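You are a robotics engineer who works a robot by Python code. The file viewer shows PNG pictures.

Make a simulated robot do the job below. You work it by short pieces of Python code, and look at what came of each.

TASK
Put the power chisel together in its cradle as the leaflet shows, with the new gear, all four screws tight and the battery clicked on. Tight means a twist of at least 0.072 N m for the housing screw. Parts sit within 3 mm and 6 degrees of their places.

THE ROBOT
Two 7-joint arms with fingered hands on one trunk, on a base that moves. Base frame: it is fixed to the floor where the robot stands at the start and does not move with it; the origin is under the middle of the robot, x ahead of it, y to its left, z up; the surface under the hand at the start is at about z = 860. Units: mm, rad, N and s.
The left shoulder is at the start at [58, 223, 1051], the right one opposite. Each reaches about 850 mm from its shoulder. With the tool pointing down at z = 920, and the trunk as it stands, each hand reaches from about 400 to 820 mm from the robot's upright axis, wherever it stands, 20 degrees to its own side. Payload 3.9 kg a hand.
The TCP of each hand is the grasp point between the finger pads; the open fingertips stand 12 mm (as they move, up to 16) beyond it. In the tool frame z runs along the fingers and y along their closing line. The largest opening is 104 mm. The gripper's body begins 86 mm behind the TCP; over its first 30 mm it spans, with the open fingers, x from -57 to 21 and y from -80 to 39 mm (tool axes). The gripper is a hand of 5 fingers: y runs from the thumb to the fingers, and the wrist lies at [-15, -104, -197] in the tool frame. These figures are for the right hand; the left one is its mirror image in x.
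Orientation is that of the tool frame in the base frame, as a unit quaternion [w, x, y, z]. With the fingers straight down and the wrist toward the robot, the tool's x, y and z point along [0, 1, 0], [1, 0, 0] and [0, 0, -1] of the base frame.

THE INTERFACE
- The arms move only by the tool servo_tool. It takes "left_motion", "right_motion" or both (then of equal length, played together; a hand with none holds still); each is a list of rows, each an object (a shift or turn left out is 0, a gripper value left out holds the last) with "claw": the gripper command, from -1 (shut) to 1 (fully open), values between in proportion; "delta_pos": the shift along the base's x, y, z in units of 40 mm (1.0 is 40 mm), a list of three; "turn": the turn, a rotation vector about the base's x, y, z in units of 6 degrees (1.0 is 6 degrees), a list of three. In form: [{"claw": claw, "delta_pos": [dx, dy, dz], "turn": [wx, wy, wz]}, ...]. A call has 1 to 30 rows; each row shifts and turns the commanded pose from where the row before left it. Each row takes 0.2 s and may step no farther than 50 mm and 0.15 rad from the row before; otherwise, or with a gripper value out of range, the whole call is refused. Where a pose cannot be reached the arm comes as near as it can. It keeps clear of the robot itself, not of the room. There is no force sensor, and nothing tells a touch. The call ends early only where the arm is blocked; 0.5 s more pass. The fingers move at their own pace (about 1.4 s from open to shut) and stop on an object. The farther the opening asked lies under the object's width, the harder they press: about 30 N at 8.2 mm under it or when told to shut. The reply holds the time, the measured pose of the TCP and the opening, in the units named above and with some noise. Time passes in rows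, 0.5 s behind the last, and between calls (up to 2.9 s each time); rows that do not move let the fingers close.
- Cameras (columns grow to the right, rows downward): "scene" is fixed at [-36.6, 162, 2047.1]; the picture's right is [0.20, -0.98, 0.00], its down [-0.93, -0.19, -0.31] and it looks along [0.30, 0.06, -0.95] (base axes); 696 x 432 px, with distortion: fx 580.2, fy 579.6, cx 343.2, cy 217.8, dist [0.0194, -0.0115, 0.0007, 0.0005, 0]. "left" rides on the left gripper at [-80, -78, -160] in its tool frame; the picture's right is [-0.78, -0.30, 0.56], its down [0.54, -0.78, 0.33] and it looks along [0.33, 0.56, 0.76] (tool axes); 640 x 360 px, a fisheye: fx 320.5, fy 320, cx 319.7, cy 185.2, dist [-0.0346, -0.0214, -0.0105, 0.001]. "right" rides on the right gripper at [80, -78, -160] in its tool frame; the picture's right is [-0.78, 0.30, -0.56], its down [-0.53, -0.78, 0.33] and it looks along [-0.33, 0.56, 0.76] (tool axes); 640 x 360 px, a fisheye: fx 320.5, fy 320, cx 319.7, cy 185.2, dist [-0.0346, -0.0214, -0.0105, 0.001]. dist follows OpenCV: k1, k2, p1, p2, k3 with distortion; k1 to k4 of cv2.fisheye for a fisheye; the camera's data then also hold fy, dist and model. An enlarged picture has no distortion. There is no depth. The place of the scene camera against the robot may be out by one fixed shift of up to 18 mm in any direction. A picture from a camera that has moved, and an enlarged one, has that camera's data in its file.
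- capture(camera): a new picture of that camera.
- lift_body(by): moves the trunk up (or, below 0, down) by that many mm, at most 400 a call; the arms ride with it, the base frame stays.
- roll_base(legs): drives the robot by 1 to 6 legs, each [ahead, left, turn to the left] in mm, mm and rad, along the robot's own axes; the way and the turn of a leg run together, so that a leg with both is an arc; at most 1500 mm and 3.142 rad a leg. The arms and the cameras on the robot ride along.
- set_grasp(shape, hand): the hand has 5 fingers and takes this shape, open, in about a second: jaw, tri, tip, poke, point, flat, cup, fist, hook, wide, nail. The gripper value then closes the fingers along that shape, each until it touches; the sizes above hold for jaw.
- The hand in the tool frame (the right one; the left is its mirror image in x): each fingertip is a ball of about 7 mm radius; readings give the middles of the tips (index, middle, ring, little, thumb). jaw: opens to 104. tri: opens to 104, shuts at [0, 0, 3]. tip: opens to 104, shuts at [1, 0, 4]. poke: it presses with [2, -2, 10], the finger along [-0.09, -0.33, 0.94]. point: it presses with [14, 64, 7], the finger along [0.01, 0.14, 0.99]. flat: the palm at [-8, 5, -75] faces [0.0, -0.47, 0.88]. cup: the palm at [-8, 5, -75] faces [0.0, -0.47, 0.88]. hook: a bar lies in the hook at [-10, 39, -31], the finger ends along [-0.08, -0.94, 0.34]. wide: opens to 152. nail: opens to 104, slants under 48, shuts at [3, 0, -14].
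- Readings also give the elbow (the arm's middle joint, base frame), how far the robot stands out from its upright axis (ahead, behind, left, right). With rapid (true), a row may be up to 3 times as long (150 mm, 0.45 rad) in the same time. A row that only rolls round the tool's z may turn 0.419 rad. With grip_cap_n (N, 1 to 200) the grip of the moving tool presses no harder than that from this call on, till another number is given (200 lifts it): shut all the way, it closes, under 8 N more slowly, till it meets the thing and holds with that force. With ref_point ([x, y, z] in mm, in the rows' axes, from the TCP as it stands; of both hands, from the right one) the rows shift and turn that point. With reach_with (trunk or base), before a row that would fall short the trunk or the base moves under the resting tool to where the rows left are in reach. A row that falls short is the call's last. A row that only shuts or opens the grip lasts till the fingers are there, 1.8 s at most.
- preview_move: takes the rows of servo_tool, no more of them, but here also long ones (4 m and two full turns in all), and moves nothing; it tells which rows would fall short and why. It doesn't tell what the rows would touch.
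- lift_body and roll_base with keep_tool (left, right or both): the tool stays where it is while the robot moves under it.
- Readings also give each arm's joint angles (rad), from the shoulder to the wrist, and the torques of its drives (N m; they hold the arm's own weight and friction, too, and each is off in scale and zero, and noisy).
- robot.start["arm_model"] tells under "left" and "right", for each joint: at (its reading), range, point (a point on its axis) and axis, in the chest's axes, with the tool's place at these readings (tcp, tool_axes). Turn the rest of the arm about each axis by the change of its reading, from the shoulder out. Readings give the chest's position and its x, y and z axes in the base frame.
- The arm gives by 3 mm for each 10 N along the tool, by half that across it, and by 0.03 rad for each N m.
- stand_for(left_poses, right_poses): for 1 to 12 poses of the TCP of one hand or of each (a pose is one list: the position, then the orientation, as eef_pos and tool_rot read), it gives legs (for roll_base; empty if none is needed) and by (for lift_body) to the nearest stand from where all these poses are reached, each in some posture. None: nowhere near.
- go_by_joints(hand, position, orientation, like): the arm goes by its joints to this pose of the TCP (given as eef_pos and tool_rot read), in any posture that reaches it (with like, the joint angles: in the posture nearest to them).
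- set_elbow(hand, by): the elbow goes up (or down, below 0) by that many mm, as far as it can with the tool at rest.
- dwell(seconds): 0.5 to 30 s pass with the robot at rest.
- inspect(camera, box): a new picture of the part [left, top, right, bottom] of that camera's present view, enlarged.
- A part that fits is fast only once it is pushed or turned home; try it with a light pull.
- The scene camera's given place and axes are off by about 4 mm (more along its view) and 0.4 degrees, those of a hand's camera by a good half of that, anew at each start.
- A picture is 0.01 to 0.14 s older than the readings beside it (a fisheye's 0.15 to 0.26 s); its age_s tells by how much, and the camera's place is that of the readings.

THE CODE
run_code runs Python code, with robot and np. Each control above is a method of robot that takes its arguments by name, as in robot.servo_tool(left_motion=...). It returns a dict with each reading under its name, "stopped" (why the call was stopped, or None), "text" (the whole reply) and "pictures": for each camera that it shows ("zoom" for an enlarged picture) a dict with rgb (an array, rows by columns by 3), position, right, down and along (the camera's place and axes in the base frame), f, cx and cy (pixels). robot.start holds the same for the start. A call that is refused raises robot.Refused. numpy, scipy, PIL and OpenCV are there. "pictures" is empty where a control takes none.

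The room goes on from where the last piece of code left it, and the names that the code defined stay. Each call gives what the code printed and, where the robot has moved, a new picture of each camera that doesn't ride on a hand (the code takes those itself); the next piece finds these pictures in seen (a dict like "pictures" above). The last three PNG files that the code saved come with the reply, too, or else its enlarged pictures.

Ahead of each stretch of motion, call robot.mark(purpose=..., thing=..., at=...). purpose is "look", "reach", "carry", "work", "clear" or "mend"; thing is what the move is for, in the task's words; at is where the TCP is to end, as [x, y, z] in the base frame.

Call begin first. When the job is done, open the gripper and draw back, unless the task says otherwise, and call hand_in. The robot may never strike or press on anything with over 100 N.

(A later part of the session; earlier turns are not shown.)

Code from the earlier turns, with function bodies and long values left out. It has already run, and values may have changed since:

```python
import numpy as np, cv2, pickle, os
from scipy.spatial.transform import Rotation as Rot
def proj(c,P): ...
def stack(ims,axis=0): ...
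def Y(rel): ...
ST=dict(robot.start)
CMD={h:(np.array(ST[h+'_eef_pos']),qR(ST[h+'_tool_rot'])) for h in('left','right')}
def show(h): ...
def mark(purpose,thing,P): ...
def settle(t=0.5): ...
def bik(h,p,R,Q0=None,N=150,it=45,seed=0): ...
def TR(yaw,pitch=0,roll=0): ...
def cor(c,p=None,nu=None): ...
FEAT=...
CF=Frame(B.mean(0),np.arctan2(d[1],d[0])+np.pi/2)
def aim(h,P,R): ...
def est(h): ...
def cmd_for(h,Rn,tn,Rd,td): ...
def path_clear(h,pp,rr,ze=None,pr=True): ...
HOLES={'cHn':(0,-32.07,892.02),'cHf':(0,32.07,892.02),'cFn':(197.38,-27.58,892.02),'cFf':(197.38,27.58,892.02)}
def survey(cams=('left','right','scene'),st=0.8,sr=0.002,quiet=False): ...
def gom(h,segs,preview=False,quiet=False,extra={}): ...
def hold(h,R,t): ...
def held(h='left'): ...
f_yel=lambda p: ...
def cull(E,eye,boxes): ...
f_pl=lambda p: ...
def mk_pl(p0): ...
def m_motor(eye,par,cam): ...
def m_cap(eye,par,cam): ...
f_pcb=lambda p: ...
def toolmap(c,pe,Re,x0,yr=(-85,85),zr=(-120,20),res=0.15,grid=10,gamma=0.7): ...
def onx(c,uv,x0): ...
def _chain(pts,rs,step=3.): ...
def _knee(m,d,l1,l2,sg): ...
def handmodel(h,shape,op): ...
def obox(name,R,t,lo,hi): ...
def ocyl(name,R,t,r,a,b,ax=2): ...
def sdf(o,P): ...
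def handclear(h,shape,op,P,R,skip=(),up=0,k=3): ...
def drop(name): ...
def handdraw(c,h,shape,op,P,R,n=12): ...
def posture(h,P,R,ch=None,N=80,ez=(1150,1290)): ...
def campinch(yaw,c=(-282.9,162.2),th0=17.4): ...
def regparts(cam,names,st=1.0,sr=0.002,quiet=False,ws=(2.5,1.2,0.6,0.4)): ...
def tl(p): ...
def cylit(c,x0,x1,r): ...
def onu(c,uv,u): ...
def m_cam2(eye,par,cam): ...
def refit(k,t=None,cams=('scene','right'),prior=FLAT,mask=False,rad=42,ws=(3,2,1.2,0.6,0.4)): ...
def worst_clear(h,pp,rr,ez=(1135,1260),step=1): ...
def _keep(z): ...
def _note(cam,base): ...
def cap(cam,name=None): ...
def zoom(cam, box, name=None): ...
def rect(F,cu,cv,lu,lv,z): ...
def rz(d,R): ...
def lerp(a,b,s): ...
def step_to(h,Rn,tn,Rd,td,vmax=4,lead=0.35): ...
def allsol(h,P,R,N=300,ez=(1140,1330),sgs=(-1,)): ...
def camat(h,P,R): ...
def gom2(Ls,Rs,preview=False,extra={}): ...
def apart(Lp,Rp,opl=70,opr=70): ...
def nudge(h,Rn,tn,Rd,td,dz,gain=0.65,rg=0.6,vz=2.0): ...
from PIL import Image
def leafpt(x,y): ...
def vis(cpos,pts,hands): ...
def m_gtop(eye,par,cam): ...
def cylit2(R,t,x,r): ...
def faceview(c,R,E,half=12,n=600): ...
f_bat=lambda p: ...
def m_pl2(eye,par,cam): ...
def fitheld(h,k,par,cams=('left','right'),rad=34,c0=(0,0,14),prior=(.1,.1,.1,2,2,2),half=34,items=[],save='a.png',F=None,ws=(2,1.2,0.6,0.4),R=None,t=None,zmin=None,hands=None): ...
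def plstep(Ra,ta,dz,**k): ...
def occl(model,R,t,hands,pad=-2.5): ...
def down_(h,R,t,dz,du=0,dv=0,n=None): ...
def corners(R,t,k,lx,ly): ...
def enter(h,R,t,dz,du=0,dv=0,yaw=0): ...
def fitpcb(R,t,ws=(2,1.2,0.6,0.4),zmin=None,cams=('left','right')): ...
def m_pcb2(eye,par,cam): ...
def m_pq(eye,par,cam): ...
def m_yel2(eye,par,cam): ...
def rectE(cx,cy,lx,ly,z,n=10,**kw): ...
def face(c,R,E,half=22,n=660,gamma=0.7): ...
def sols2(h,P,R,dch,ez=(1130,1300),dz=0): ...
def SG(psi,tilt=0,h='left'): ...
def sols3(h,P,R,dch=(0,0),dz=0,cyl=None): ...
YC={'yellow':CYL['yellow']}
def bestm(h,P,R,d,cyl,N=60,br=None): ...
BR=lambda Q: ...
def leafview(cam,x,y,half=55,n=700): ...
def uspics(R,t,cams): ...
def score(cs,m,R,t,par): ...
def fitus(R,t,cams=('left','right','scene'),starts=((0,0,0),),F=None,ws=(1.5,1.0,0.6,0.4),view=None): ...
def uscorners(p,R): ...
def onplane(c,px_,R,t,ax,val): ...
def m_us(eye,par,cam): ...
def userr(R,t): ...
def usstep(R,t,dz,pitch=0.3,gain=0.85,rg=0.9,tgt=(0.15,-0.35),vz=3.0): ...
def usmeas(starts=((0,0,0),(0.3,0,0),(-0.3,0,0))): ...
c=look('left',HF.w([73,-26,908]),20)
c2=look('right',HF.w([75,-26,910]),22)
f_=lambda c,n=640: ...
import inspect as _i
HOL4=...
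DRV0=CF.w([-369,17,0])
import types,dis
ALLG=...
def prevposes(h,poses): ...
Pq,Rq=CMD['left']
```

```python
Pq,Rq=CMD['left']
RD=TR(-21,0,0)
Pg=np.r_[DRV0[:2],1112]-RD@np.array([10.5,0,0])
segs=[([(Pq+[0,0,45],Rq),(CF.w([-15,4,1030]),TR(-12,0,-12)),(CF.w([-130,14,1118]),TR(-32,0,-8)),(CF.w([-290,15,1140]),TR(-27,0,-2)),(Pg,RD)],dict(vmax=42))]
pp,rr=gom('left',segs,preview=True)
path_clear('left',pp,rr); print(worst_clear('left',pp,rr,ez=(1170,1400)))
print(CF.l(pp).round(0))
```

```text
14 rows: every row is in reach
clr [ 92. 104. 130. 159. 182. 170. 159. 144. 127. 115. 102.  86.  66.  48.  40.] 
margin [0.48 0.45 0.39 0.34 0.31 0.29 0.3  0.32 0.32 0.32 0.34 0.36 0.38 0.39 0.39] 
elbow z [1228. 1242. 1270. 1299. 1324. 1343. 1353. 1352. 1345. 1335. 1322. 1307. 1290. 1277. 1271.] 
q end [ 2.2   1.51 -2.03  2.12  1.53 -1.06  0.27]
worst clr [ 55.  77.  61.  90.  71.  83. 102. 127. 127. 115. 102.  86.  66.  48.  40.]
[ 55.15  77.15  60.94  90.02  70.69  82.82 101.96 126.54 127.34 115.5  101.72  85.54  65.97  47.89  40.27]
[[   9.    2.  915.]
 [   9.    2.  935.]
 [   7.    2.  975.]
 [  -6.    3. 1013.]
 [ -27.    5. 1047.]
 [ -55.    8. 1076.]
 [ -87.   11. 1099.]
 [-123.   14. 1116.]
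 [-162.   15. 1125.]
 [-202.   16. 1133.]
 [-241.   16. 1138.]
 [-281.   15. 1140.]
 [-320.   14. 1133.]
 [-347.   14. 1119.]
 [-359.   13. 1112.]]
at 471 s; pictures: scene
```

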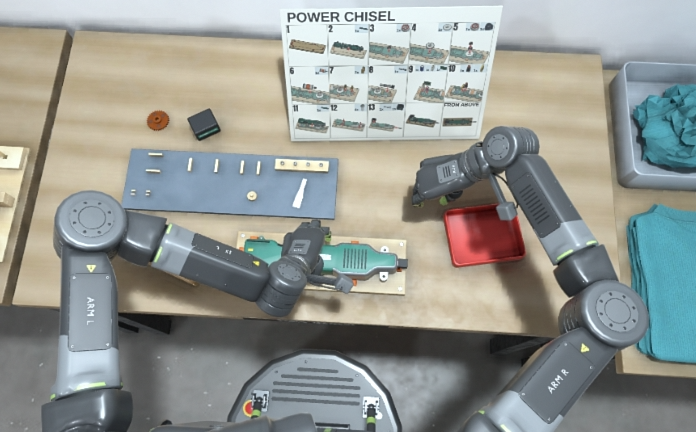

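```python
hm=handmodel('right','tip',32); print(type(hm),[np.shape(x) for x in hm])
print(camat('right',*CMD['right']))
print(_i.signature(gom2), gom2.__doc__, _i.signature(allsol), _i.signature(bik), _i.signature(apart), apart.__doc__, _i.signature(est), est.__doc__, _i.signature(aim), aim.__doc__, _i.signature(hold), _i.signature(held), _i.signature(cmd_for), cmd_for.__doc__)
print(FEAT, HOLES)
```

```text
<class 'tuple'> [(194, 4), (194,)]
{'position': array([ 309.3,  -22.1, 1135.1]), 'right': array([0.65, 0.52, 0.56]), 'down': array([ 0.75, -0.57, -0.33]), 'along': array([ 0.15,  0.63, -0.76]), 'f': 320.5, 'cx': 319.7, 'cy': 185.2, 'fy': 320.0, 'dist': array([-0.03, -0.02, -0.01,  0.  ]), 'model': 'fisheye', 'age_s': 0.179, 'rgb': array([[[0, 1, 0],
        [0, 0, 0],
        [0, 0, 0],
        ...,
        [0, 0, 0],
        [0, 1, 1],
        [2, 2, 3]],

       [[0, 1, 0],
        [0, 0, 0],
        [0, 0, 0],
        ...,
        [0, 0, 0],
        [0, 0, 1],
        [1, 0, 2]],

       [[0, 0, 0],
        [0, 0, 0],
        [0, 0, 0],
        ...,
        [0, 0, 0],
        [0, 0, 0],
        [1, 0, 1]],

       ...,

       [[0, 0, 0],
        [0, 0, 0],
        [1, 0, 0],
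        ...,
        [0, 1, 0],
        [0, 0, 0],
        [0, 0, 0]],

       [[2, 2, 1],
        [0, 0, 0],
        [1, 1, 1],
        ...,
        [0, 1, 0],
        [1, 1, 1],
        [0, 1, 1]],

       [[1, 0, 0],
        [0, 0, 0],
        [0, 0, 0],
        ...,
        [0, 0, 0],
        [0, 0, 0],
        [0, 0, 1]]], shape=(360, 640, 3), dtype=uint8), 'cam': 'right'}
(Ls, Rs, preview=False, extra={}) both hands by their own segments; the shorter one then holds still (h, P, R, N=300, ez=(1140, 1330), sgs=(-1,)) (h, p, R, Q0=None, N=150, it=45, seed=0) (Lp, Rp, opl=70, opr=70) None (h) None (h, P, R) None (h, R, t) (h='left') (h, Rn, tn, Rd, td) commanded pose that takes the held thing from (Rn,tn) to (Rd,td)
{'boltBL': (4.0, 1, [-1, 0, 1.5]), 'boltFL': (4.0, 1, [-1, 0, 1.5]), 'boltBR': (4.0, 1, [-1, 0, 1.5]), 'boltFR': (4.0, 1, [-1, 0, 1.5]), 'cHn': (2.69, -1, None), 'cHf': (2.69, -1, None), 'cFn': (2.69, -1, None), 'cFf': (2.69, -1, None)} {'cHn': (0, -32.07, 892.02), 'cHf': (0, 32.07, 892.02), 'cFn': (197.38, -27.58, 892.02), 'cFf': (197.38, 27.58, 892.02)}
at 471 s; pictures: none, as the robot has not moved
```

```python
for k in list(HOLES): FEAT.pop(k,None)
SCR=[CF.w([u,212.5,889.4]) for u in (-97.3,-69.3,-41.3,-13.2)]
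HS_=handmodel('right','tip',32)[0]
def camR(P,R): 
    return P+R@np.array([80,-78,-160.]), R@np.array([[-0.78,0.30,-0.56],[-0.53,-0.78,0.33],[-0.33,0.56,0.76]]).T
def seemargin(P,R,T):
    """per target: degrees inside the field, degrees clear of own hand"""
    c,A=camR(P,R); D=T-c; D/=np.linalg.norm(D,axis=1)[:,None]; q=D@A; th=np.arccos(q[:,2]); s_=th/np.maximum(1e-9,np.hypot(q[:,0],q[:,1]))
    fov=np.minimum(55-np.abs(np.degrees(q[:,0]*s_)),31-np.abs(np.degrees(q[:,1]*s_)))
    S=P+HS_[:,:3]@R.T-c; ds=np.linalg.norm(S,axis=1); ok=ds>HS_[:,3]+5
    ang=np.degrees(np.arccos(np.clip(D@(S[ok]/ds[ok,None]).T,-1,1))-np.arcsin(HS_[ok,3]/ds[ok])).min(1)
    return fov,ang
T_=np.array(SCR+[s_+[0,0,45] for s_ in SCR[::3]]+list(HOL4.values())+[v+[0,0,45] for v in HOL4.values()])
print(np.round(seemargin(*CMD['right'],T_),0))
rng_=np.random.default_rng(0); cand=[]
for i in range(30000):
    cp=CF.w([rng_.uniform(270,400),rng_.uniform(-5,25),rng_.uniform(1040,1140)]); yw,pt,rl=rng_.uniform(20,130),rng_.uniform(-45,10),rng_.uniform(-40,40)
    R=TR(yw,pt,rl); P=cp-R@np.array([80,-78,-160.]); 
    if P[2]<925: continue
    fv,an=seemargin(P,R,T_); sc=min(fv.min(),an.min())
    if sc>1.5: cand.append((sc,CF.l(cp),CF.l(P),yw,pt,rl))
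cand.sort(key=lambda x:-x[0]); print(len(cand))
for x in cand[:25]: print('%.1f'%x[0],x[1].round(0),x[2].round(0),np.round(x[3:],0))
```

```text
[[22. 24. 26. 28. 19. 26.  1.  7. 14. 21. -3.  3.  8. 16.]
 [-2. -4. -6. -4.  1. -5. 26. 17. 29. 18. 27. 19. 30. 18.]]
code300:8: RuntimeWarning: invalid value encountered in arccos
  c,A=camR(P,R); D=T-c; D/=np.linalg.norm(D,axis=1)[:,None]; q=D@A; th=np.arccos(q[:,2]); s_=th/np.maximum(1e-9,np.hypot(q[:,0],q[:,1]))
2280
13.7 [ 398.   14. 1139.] [ 297.  110. 1003.] [ 50. -22.  24.]
13.5 [ 389.    3. 1082.] [278.  94. 949.] [ 35. -22.  40.]
12.9 [ 350.   18. 1114.] [250.  96. 966.] [ 35. -15.  38.]
12.8 [ 371.   -3. 1116.] [265.  91. 982.] [ 38. -23.  35.]
12.6 [ 359.   23. 1136.] [257. 110. 994.] [ 44. -19.  31.]
12.6 [ 369.   19. 1140.] [270.  90. 987.] [ 39. -14.  37.]
12.5 [ 380.   15. 1116.] [278. 109. 978.] [ 38. -21.  34.]
12.5 [ 311.    2. 1094.] [215.  97. 952.] [ 40. -20.  31.]
12.4 [ 323.    6. 1120.] [227. 102. 979.] [ 40. -20.  30.]
12.4 [ 327.   21. 1080.] [218.  99. 938.] [ 37. -18.  40.]
12.2 [ 396.   -1. 1129.] [295.  85. 985.] [ 45. -19.  30.]
12.1 [ 387.    1. 1121.] [276.  97. 992.] [ 39. -25.  35.]
12.1 [ 396.   10. 1072.] [275. 118. 964.] [ 54. -32.  21.]
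12.1 [ 340.    4. 1077.] [233. 106. 949.] [ 48. -26.  25.]
12.1 [ 398.   -4. 1124.] [296.  75. 977.] [ 38. -16.  37.]
12.0 [ 380.   20. 1102.] [271. 100. 961.] [ 48. -20.  31.]
11.9 [ 385.   -1. 1136.] [289.  78. 985.] [ 37. -15.  35.]
11.7 [ 383.   -0. 1050.] [262. 109. 943.] [ 40. -33.  34.]
11.7 [ 376.   19. 1125.] [274. 121. 993.] [ 47. -24.  25.]
11.6 [ 385.    2. 1114.] [291.  99. 973.] [ 40. -20.  29.]
11.6 [ 366.    8. 1115.] [265.  91. 970.] [ 45. -18.  31.]
11.6 [ 327.    2. 1125.] [233. 103. 988.] [ 49. -22.  22.]
11.6 [ 364.   18. 1123.] [252. 117. 997.] [ 39. -25.  35.]
11.5 [ 339.    8. 1104.] [246. 110. 965.] [ 46. -21.  24.]
11.5 [ 383.   16. 1139.] [ 275.  126. 1019.] [ 60. -27.  13.]
at 471 s; pictures: none, as the robot has not moved
```

```python
def lpose(P,yaw,z): 
    R=TR(yaw,0,0); return (np.r_[P[:2],z]-R@np.array([10.5,0,0]),R)
LP=[lpose(HOL4[k],y,z) for k in('nn','nf') for y in(-50,) for z in(1055,1110)]
for cp,yw,pt,rl in (((330,5,1090),50,-25,22),((345,5,1090),60,-28,12),((345,5,1100),70,-28,2),((360,8,1090),55,-28,18),((335,5,1080),75,-32,-3),((335,5,1090),85,-30,-15)):
    R=TR(yw,pt,rl); P=CF.w(cp)-R@np.array([80,-78,-160.]); fv,an=seemargin(P,R,T_)
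    print(cp,yw,pt,rl,CF.l(P).round(0),'wrist',CF.l(P+R@[-15,-104,-197]).round(0),'fov %.0f hand %.0f'%(fv.min(),an.min()),'apart',[np.round(apart(L,(P,R),40,32),0) for L in LP]); print('    ',sols3('right',P,R))
```

```text
Traceback (most recent call last):
  File "code301", line 6, in <module>
    print(cp,yw,pt,rl,CF.l(P).round(0),'wrist',CF.l(P+R@[-15,-104,-197]).round(0),'fov %.0f hand %.0f'%(fv.min(),an.min()),'apart',[np.round(apart(L,(P,R),40,32),0) for L in LP]); print('    ',sols3('right',P,R))
                                                                                                                                             ~~~~~^^^^^^^^^^^^^^^
numpy.exceptions.AxisError: axis 2 is out of bounds for array of dimension 2
at 471 s; pictures: none, as the robot has not moved
```

```python
def hsph(h,shape,op,P,R):
    S=handmodel(h,shape,op)[0]; return np.c_[P+S[:,:3]@R.T,S[:,3]]
def sdist(A,B): return (np.linalg.norm(A[:,None,:3]-B[None,:,:3],axis=2)-A[:,None,3]-B[None,:,3]).min()
print(HS_[:,:3].min(0),HS_[:,:3].max(0),HS_[HS_[:,3]>25])
def drvsph(P,R): return np.array([np.r_[P+R@[10.5,0,z],28] for z in range(-40,90,15)]+[np.r_[P+R@[10.5,0,z],5] for z in range(100,190,10)])
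for cp,yw,pt,rl in (((330,5,1090),50,-25,22),((345,5,1090),60,-28,12),((345,5,1100),70,-28,2),((360,8,1090),55,-28,18),((335,5,1080),75,-32,-3),((335,5,1090),85,-30,-15)):
    R=TR(yw,pt,rl); P=CF.w(cp)-R@np.array([80,-78,-160.]); fv,an=seemargin(P,R,T_); B=hsph('right','tip',32,P,R)
    print(cp,yw,pt,rl,CF.l(P).round(0),'wrist',CF.l(P+R@[-15,-104,-197]).round(0),'fov %.0f hand %.0f'%(fv.min(),an.min()),'apart',[round(float(sdist(np.r_[hsph('left','jaw',40,*L),drvsph(*L)],B))) for L in LP]); print('    ',sols3('right',P,R))
```

```text
[ -42. -104. -197.] [80.   42.23  3.7 ] [[ -15. -104. -197.   46.]
 [ -15.  -85. -172.   40.]
 [ -15.  -68. -150.   40.]]
(330, 5, 1090) 50 -25 22 [227. 110. 961.] wrist [ 413.   68. 1078.] fov 12 hand 12 apart [125, 134, 87, 99]
     m 1.10 clr 177 elbow [ 482. -211. 1175.] q [ 1.1  1.1 -1.4  1.4 -0.5  0.8  1.9]
(345, 5, 1090) 60 -28 12 [237. 119. 974.] wrist [ 422.   77. 1092.] fov 8 hand 11 apart [123, 145, 87, 102]
     m 1.11 clr 185 elbow [ 481. -207. 1182.] q [ 1.2  1.1 -1.5  1.3 -0.4  0.9  1.7]
(345, 5, 1100) 70 -28 2 [234. 125. 993.] wrist [ 414.   82. 1118.] fov 5 hand 10 apart [111, 128, 72, 94]
     m 1.09 clr 197 elbow [ 482. -204. 1191.] q [ 1.2  1.1 -1.5  1.4 -0.5  0.9  1.6]
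(360, 8, 1090) 55 -28 18 [251. 117. 970.] wrist [ 439.   77. 1083.] fov 10 hand 12 apart [138, 157, 103, 114]
     m 1.06 clr 182 elbow [ 481. -208. 1180.] q [ 1.1  1.1 -1.5  1.3 -0.4  0.9  1.8]
(335, 5, 1080) 75 -32 -3 [214. 129. 989.] wrist [ 402.   83. 1102.] fov 5 hand 8 apart [100, 121, 61, 83]
     m 1.11 clr 196 elbow [ 477. -199. 1183.] q [ 1.2  1.  -1.5  1.3 -0.4  0.9  1.5]
(335, 5, 1090) 85 -30 -15 [ 211.  135. 1013.] wrist [ 395.   82. 1129.] fov 3 hand 9 apart [89, 103, 48, 67]
     m 1.11 clr 210 elbow [ 481. -202. 1191.] q [ 1.2  1.1 -1.4  1.4 -0.5  0.9  1.4]
at 471 s; pictures: none, as the robot has not moved
```

```python
ROB=TR(50,-25,22); POB=CF.w([330,5,1090])-ROB@np.array([80,-78,-160.])
rs=[([(POB,ROB)],dict(n=13))]
gom2(segs,rs,preview=True)
mark('reach','powered driver',Pg)
gom2(segs,rs)
settle(); show() if False else None
print(ST['left_elbow'],ST['right_elbow'],ST['left_joint angles'],ST['stopped'])
survey()
c=cap('left'); c2=cap('right'); stack([Image.fromarray(c['rgb']).resize((960,540)),Image.fromarray(c2['rgb']).resize((960,540))],1).save('a.png')
```

```text
14 rows: every row is in reach
left t 474.9 uvz [-361.15   13.05 1110.7 ] yaw -21.05 err [-1.95 -0.19 -1.3 ] [-0.06  0.1  -0.05] open 71.8 jaw stopped None
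   q [ 2.09  1.5  -1.91  2.13  1.52 -1.08  0.28] tau [ 7.11 -5.36  5.69 -0.97 -0.19  0.7   0.02] elbow [-570. -335. 1263.]
   tips [[-6.2, 41.9, 3.9], [12.0, 41.3, 4.1], [28.2, 42.1, -0.4], [42.1, 43.4, -12.9], [-0.4, -43.3, 2.3]]
right t 474.9 uvz [225.23 109.75 962.6 ] yaw 49.85 err [-2.04 -0.04  1.25] [ 0.02 -0.1  -0.19] open 32.2 tip stopped None
   q [ 0.98  1.05 -1.24  1.36  2.54 -0.88 -1.16] tau [11.44  6.59  6.8   1.01  0.78  0.09  0.14] elbow [ 476. -222. 1159.]
   tips [[-0.3, 22.8, 3.9], [-8.4, -3.7, -47.5], [-25.9, -7.0, -55.2], [-35.0, -9.0, -62.9], [0.4, -23.5, 3.2]]
[-189.6, 791.9, 1262.7] [70.5, -227.1, 1158.9] [2.093, 1.504, -1.908, 2.126, 1.522, -1.084, 0.284] None
Traceback (most recent call last):
  File "code303", line 8, in <module>
    survey()
    ~~~~~~^^
TypeError: camR() missing 1 required positional argument: 'R'
at 475 s; pictures: scene
```

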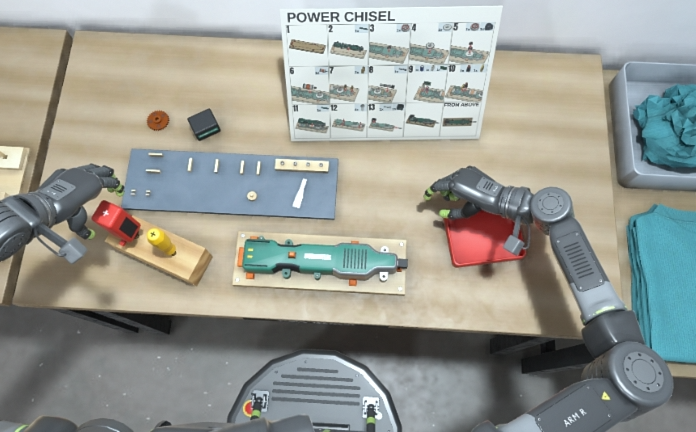

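```python
camRA=camR
import gc
c_=[o for o in gc.get_objects() if isinstance(o,types.FunctionType) and o.__name__=='camR']; print([(o,o.__code__.co_argcount,o.__code__.co_filename) for o in c_])
def usesof(nm):
    for k,v in list(globals().items()):
        if isinstance(v,types.FunctionType):
            st=[v.__code__]
            while st:
                co=st.pop(); ins=list(dis.get_instructions(co)); st+=[x for x in co.co_consts if isinstance(x,types.CodeType)]
                for j,i in enumerate(ins):
                    if i.opname=='LOAD_GLOBAL' and i.argval==nm: print(k,' '.join('%s(%s)'%(x.opname.replace('LOAD_','L').replace('BINARY_','B'),x.argrepr) for x in ins[max(0,j-4):j+12]))
usesof('camR')
import linecache
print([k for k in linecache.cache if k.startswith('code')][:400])
```

```text
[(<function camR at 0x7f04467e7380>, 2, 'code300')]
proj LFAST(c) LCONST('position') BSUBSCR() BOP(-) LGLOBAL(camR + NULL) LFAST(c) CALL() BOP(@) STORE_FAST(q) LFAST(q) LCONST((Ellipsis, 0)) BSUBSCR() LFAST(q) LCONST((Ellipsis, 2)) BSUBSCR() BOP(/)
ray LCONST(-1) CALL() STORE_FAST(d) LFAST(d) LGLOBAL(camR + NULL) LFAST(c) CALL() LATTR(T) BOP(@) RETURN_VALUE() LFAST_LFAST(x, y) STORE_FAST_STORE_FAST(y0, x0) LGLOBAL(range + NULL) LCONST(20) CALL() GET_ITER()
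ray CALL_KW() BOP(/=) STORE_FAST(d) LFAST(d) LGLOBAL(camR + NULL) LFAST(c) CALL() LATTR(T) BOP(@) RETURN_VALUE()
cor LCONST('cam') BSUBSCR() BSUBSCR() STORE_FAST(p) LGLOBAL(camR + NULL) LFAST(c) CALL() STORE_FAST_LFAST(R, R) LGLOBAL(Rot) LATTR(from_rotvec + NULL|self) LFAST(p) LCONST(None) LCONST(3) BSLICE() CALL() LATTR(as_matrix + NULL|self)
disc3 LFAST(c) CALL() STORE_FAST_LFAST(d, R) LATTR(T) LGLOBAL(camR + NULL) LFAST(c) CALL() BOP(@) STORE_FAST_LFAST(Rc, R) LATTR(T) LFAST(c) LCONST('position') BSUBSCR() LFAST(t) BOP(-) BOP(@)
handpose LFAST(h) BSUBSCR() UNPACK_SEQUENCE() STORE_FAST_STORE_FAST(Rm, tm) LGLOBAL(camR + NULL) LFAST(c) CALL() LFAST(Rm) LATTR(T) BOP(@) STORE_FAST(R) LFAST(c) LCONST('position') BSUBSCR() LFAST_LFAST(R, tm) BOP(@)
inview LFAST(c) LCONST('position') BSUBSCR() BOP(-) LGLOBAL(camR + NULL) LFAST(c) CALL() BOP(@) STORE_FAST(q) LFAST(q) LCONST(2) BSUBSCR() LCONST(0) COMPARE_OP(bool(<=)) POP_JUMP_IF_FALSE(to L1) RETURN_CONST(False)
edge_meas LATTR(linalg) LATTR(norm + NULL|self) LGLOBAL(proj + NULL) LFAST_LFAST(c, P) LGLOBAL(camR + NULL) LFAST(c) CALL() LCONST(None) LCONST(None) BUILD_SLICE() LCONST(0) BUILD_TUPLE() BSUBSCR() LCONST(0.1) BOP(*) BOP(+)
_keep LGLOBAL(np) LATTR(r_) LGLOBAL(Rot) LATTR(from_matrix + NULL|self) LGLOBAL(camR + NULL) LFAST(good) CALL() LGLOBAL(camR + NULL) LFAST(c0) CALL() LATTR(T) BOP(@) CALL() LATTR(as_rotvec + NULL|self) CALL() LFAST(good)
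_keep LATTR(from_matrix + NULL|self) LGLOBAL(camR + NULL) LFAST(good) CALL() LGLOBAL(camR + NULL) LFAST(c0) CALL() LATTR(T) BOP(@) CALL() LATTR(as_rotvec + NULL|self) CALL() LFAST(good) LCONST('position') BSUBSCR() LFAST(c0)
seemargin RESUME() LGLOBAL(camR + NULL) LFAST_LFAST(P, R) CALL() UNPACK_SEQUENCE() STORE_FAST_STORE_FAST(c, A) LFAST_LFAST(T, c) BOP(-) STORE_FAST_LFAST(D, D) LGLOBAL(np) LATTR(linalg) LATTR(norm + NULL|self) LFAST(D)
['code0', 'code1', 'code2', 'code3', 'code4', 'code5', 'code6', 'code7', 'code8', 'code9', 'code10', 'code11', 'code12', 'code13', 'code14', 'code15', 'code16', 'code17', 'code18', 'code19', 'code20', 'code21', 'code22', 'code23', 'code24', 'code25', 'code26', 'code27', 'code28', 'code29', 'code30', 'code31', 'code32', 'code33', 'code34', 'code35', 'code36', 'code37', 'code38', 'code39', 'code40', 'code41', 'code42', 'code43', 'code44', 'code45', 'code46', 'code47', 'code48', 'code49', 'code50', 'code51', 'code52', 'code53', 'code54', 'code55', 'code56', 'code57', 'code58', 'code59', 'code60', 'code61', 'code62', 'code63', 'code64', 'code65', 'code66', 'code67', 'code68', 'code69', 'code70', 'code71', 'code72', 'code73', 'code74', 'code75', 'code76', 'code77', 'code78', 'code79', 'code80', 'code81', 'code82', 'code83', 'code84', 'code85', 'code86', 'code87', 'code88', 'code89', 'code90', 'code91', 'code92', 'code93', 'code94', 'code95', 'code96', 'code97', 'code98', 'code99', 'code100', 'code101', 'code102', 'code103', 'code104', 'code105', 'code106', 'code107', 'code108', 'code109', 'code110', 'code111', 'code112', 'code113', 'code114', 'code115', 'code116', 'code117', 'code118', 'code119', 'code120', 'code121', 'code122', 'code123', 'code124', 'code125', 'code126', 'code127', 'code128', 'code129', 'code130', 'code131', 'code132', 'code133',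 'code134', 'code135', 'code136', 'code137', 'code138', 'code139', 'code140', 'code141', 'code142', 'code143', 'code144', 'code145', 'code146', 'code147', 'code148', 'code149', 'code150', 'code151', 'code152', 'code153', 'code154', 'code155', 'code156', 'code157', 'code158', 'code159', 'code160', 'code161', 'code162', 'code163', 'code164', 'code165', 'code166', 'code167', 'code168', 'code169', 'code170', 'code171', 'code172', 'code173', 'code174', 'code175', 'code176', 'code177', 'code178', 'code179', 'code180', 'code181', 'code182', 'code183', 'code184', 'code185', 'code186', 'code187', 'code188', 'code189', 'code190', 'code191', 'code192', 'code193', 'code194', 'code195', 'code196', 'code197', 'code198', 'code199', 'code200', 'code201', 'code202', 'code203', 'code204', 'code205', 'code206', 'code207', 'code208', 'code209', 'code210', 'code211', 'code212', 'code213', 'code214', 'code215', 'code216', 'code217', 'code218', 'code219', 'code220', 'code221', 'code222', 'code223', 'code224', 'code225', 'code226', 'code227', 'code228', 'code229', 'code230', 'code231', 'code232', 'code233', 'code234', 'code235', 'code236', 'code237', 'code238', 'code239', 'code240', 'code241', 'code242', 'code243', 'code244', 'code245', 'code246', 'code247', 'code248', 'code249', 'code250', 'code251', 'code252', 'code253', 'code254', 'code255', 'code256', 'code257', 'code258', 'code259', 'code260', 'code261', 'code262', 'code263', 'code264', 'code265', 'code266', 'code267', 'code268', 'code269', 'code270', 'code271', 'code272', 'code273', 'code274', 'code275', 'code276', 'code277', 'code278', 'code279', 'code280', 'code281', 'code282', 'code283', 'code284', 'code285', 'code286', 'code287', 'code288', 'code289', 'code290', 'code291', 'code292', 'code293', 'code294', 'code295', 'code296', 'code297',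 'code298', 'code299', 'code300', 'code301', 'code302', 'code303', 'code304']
at 475 s; pictures: none, as the robot has not moved
```

```python
import ast
def src(name,skip=0,pr=True):
    ks=sorted([k for k in linecache.cache if k.startswith('code') and k[4:].isdigit()],key=lambda k:-int(k[4:])); n=0
    for k in ks:
        t=''.join(l if l.endswith('\n') else l+'\n' for l in linecache.cache[k][2])
        try: tr=ast.parse(t)
        except Exception: continue
        for nd in tr.body[::-1]:
            if (isinstance(nd,ast.FunctionDef) and nd.name==name) or (isinstance(nd,ast.Assign) and any(isinstance(x,ast.Name) and x.id==name for x in nd.targets)):
                if n==skip:
                    s_=ast.get_source_segment(t,nd)
                    if pr: print('#',k); print(s_)
                    return s_
                n+=1
_s=src('camR',1)
for nm in ('survey','cor','est','aim','hold','held','cmd_for','nudge','edgefit','occl','overlay','cylx','nseg','arc','fitheld','settle','grip','gom','disc','tri','look','regparts','vlook','virt'): src(nm)
```

```text
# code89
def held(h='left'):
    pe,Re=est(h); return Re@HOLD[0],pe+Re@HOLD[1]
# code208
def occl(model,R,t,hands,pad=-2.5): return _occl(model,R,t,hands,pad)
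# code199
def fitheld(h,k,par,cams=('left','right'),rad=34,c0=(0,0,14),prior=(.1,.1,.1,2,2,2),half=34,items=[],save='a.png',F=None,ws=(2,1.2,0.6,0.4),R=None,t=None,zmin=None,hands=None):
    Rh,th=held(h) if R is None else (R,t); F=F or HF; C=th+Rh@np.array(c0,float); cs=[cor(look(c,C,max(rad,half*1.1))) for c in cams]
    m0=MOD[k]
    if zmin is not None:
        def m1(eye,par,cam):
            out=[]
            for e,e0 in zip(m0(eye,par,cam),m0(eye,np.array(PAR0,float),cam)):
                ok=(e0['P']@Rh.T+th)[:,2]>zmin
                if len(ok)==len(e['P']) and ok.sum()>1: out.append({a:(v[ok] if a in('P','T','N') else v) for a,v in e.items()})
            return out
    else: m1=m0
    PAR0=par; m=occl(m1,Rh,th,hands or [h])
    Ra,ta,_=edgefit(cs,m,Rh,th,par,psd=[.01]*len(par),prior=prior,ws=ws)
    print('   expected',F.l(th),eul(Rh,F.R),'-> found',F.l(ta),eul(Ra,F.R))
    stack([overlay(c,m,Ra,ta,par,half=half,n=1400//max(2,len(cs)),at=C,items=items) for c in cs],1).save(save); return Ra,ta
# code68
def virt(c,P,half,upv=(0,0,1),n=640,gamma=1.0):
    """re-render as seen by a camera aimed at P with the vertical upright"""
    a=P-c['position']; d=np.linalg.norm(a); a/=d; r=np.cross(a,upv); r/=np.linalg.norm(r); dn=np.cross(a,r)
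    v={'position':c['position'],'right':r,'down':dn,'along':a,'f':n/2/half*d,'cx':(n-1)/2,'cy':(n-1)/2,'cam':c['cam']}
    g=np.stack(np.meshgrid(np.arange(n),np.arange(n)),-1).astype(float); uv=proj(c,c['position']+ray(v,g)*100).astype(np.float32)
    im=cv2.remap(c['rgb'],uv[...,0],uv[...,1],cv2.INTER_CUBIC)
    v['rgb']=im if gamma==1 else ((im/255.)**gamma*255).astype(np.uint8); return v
at 475 s; pictures: none, as the robot has not moved
```

```python
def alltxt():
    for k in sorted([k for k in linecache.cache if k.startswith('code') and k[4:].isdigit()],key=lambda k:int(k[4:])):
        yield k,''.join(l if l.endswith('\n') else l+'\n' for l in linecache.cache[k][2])
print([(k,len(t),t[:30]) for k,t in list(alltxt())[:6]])
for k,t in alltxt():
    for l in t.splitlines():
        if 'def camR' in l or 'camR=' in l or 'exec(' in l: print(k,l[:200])
print(cor.__code__.co_filename, survey.__code__.co_filename, proj.__code__.co_filename)
import os; print(os.getcwd(), [f for f in os.listdir('.') if not f.endswith('.png')])
```

```text
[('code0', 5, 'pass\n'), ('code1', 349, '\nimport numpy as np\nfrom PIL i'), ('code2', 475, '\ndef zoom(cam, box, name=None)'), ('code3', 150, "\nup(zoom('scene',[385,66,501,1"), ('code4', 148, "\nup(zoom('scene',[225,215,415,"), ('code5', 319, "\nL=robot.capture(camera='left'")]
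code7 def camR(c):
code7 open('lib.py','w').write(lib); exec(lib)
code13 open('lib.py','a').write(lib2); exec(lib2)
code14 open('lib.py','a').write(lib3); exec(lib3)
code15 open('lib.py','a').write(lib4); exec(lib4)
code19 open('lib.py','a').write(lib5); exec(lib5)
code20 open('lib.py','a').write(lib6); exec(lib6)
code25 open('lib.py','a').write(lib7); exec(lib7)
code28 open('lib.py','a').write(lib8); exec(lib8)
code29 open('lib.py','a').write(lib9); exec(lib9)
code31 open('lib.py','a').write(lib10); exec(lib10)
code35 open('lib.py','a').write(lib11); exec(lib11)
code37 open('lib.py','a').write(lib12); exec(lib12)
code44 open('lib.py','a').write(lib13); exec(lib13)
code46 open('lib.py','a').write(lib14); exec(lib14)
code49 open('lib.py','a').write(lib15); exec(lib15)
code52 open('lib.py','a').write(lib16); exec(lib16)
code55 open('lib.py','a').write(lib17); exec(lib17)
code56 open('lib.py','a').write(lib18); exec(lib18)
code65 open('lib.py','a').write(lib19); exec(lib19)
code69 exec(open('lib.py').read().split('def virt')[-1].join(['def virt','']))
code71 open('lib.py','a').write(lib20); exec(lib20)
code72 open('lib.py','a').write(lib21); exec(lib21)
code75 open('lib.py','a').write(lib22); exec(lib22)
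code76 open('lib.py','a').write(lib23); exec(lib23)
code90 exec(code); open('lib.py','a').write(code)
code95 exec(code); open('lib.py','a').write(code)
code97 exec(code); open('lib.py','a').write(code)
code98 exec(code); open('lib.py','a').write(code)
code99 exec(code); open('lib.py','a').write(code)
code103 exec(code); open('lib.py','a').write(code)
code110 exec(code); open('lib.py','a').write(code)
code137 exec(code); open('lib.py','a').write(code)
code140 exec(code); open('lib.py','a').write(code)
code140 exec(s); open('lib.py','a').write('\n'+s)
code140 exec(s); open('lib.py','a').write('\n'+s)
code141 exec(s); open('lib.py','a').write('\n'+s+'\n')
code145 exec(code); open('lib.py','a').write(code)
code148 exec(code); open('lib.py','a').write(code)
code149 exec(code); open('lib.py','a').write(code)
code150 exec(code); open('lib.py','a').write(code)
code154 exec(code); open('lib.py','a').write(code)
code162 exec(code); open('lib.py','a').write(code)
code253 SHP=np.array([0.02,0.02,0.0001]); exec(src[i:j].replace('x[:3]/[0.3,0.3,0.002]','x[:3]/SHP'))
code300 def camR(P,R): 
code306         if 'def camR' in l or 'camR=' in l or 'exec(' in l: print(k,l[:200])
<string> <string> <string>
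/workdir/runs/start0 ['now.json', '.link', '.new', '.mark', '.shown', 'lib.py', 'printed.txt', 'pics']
at 475 s; pictures: none, as the robot has not moved
```

```python
def lsrc(name,pr=True):
    t=open('lib.py').read(); L=t.splitlines(); idx=[i for i,l in enumerate(L) if l.startswith('def %s('%name)]
    if not idx: return src(name,pr=pr)
    i=idx[-1]; j=i+1
    while j<len(L) and (L[j].startswith((' ','\t')) or not L[j].strip()): j+=1
    s_='\n'.join(L[i:j]).rstrip()
    if pr: print(s_)
    return s_
exec(lsrc('camR'))
exec(src('seemargin',pr=False).replace('camR(','camRA('))
for nm in ('survey','cor','est','aim','hold','cmd_for','nudge','edgefit','overlay','cylx','nseg','arc','settle','grip','gom','disc','tri','look','vlook'): lsrc(nm)
```

```text
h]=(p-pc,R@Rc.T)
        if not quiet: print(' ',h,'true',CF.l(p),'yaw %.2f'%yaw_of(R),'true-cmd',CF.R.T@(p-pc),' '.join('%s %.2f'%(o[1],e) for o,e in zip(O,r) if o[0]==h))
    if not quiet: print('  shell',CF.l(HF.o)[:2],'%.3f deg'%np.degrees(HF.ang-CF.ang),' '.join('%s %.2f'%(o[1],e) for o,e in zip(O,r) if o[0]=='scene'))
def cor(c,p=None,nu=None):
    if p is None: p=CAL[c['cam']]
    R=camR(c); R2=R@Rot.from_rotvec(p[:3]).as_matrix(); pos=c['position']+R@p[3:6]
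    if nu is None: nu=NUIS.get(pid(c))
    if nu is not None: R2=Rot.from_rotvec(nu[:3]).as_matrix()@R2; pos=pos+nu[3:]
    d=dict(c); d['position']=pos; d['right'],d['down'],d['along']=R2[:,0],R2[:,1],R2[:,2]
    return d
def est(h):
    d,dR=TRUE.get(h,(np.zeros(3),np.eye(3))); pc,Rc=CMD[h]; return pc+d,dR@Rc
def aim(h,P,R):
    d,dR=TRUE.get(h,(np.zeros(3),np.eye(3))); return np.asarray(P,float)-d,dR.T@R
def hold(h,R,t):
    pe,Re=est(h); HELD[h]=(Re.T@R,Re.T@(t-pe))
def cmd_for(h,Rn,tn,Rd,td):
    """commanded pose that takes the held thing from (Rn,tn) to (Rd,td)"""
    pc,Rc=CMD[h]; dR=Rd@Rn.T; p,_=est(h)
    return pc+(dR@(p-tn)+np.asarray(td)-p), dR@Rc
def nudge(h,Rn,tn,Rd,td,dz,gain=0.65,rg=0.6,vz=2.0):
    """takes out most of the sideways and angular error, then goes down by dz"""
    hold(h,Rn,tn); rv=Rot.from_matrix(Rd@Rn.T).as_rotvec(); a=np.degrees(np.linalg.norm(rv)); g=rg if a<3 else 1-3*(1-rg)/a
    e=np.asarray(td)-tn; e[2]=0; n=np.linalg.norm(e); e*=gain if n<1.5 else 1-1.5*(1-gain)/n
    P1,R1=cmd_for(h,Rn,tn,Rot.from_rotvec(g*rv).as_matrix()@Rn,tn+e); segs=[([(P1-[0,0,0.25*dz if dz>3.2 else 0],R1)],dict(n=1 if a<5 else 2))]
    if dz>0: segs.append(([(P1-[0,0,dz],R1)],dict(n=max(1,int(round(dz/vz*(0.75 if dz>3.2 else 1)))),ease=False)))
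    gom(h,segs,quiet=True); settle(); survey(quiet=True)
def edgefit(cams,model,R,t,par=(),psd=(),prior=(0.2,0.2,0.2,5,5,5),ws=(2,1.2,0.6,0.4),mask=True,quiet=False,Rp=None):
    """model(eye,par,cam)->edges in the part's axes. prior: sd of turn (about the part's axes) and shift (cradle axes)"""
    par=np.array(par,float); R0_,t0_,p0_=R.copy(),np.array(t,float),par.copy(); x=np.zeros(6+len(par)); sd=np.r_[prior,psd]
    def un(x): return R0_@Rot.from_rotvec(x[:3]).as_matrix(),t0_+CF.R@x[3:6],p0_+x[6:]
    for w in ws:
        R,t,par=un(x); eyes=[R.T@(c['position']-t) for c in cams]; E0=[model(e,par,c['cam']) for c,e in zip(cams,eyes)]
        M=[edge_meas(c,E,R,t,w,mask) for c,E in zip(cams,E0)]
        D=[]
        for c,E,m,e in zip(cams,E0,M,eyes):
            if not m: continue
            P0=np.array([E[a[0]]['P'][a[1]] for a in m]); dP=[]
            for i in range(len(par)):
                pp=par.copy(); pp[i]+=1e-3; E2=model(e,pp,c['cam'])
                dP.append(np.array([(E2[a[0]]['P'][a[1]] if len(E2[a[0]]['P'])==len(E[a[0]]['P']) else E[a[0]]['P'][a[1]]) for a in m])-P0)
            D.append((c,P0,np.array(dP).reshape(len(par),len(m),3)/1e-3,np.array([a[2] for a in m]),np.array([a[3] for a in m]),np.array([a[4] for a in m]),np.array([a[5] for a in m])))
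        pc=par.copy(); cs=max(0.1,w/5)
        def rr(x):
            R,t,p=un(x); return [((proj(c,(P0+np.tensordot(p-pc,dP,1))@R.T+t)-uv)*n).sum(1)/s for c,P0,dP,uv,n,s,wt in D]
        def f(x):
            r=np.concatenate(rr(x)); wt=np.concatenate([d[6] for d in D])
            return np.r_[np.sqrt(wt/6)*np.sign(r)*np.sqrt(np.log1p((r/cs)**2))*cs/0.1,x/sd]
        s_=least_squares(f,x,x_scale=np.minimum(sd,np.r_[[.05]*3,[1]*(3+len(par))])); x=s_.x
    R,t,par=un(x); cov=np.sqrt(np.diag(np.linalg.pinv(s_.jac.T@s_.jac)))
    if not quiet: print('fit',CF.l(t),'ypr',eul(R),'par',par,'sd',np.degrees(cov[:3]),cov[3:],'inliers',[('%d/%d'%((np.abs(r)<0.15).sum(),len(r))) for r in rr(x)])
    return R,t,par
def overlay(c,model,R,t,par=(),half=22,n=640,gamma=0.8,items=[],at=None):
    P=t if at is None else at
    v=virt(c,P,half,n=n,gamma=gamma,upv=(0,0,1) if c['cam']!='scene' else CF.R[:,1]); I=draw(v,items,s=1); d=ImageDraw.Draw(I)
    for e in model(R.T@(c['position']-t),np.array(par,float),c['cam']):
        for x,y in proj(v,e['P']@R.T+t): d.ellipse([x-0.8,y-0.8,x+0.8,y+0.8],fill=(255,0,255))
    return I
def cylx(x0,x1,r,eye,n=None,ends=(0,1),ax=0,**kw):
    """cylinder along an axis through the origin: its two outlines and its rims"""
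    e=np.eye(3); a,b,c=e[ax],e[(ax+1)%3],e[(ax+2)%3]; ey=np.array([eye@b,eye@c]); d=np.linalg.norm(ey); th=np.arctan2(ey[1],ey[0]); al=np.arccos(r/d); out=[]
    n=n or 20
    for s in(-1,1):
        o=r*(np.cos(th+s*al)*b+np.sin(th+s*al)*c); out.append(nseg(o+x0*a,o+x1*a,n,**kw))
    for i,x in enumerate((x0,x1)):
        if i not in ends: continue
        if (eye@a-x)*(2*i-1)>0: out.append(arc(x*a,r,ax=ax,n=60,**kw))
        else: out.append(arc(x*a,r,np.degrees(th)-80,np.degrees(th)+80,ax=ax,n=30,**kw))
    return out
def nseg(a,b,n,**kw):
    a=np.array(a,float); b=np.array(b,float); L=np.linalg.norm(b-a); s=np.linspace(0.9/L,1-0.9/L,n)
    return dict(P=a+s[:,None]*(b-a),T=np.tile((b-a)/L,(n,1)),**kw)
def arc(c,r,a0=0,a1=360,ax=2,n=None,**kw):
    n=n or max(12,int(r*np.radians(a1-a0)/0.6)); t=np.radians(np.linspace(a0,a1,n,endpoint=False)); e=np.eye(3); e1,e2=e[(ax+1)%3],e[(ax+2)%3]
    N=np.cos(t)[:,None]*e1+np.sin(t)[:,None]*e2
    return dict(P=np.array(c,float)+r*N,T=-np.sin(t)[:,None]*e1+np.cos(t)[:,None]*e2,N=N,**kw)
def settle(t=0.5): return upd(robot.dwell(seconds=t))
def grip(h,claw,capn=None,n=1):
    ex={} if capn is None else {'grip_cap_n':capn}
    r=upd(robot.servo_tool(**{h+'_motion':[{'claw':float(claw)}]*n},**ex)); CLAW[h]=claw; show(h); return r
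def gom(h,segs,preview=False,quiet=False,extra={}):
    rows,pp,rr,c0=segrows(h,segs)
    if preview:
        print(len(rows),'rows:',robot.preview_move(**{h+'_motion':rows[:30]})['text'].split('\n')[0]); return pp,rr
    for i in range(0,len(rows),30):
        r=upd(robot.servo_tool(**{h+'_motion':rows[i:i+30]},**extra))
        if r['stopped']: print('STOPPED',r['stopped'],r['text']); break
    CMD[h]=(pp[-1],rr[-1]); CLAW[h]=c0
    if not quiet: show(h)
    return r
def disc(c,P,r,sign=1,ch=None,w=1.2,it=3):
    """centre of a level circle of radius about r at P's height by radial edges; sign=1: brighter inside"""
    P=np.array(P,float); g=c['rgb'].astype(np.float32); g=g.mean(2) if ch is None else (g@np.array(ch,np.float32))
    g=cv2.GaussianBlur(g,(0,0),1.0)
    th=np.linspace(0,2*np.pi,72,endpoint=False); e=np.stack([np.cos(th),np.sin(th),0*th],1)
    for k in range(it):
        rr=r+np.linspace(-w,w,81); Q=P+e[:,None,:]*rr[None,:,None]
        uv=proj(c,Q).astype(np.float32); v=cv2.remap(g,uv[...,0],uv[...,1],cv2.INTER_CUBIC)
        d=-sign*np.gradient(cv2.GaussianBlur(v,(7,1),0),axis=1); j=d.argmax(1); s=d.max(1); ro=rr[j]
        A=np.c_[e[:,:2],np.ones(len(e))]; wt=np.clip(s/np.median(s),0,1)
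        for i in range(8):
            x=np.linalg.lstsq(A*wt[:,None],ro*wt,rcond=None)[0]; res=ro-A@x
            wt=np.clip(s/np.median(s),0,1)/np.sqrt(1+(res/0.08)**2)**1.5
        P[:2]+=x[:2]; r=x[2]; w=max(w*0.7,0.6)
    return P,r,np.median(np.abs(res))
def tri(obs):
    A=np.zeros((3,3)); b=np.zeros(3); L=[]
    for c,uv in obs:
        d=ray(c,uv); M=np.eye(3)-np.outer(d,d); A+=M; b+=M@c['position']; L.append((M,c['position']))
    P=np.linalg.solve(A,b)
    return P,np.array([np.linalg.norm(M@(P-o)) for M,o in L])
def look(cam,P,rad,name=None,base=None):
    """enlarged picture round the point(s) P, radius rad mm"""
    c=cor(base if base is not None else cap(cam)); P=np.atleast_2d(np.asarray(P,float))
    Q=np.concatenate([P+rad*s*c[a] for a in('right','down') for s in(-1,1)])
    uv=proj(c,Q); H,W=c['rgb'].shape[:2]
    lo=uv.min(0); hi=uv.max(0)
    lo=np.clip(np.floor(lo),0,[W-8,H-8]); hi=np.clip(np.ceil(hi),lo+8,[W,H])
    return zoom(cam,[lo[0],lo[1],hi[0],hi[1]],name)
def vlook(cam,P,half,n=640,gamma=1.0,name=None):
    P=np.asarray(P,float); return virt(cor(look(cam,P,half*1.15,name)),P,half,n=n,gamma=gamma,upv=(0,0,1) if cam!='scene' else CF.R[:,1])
at 475 s; pictures: none, as the robot has not moved
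```

```python
lsrc('camR'); lsrc('survey'); lsrc('edge_meas'); lsrc('boxmodel'); lsrc('_occl')
survey()
c=cap('left'); c2=cap('right'); stack([Image.fromarray(c['rgb']).resize((960,540)),Image.fromarray(c2['rgb']).resize((960,540))],1).save('a.png')
```

```text
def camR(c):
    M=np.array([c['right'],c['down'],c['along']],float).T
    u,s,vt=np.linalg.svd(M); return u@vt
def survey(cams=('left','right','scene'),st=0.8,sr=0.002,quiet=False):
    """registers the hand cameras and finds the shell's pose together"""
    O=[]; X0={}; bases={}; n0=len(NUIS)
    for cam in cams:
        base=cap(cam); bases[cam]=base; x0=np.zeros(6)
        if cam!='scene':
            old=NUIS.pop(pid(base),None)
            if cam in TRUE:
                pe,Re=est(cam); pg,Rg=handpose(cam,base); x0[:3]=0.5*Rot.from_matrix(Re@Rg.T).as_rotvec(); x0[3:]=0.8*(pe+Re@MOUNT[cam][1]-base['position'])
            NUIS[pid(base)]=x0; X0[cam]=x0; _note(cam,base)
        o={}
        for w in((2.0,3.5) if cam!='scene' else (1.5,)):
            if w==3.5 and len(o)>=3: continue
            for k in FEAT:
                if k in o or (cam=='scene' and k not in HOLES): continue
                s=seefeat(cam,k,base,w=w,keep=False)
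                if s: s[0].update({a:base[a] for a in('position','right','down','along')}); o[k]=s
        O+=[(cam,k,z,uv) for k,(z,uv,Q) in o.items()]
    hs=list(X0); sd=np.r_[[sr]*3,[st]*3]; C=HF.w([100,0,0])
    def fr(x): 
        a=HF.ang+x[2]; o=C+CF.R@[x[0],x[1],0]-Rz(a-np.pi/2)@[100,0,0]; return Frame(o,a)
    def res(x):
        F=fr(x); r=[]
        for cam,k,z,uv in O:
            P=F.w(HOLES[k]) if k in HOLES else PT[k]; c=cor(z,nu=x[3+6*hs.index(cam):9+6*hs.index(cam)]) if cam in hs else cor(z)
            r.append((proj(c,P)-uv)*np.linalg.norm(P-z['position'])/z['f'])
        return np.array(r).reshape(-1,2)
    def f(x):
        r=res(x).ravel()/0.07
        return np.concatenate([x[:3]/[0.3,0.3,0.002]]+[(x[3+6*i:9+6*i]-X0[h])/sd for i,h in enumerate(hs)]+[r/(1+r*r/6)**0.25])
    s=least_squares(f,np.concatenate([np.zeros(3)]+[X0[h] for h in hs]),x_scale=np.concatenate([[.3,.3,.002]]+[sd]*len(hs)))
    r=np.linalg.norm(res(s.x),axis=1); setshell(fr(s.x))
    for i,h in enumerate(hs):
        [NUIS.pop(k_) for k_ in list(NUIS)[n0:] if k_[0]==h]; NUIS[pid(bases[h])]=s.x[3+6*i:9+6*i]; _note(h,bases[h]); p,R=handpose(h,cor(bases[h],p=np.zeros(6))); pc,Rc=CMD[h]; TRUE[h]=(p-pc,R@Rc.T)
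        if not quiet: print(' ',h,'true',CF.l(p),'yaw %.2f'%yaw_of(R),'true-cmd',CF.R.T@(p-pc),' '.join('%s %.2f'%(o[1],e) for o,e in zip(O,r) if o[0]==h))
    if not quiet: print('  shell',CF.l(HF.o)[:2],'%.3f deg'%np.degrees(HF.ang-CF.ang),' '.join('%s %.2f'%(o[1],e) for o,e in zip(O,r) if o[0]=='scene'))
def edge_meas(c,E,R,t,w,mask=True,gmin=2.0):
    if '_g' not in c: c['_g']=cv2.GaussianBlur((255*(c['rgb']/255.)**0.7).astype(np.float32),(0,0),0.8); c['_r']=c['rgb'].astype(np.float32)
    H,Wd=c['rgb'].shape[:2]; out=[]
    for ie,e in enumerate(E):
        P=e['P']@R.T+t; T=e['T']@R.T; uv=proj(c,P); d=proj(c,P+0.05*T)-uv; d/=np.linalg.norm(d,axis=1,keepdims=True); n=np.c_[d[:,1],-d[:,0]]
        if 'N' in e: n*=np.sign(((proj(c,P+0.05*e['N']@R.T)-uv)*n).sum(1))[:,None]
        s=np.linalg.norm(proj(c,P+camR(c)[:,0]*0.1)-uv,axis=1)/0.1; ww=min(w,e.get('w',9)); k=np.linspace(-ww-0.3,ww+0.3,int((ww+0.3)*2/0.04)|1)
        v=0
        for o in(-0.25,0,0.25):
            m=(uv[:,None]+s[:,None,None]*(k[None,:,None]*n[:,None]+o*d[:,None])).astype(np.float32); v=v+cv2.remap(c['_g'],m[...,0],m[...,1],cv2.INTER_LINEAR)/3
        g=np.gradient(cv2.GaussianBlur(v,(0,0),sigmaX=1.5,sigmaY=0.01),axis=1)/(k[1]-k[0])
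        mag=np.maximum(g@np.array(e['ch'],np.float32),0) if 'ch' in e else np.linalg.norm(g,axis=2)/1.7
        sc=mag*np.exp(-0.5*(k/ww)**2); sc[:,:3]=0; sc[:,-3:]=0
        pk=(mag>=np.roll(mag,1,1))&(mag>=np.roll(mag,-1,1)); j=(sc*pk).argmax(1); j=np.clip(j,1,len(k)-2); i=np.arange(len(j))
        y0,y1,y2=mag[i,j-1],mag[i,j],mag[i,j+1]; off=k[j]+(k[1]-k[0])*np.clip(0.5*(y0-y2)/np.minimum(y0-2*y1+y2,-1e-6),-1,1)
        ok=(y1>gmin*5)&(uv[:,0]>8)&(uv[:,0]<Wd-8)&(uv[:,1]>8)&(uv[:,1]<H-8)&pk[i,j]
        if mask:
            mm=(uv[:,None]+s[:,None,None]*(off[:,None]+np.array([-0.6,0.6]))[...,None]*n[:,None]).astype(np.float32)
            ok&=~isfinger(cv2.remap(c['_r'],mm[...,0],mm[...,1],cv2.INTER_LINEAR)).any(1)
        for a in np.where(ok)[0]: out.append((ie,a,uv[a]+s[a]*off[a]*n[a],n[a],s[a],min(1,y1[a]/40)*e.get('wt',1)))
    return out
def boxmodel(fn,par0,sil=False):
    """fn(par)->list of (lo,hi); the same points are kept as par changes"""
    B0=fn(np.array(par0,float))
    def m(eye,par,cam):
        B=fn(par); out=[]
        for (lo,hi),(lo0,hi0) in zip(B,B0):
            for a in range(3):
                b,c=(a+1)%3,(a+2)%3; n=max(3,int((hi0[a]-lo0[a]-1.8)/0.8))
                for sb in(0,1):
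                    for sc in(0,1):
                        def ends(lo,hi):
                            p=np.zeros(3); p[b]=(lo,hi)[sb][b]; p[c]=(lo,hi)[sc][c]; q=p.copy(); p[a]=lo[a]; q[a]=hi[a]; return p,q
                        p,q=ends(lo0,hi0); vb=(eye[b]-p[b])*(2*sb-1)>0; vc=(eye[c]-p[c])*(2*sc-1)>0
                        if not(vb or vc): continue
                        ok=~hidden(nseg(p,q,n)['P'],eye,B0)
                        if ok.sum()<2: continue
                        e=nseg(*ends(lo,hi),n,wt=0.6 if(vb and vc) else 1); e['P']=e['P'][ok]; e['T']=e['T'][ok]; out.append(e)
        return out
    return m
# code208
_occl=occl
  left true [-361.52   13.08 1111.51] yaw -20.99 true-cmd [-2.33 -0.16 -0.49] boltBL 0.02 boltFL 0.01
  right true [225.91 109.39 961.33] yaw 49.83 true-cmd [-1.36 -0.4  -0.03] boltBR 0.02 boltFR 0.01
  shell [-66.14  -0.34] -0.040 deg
at 475 s; pictures: a.png
```

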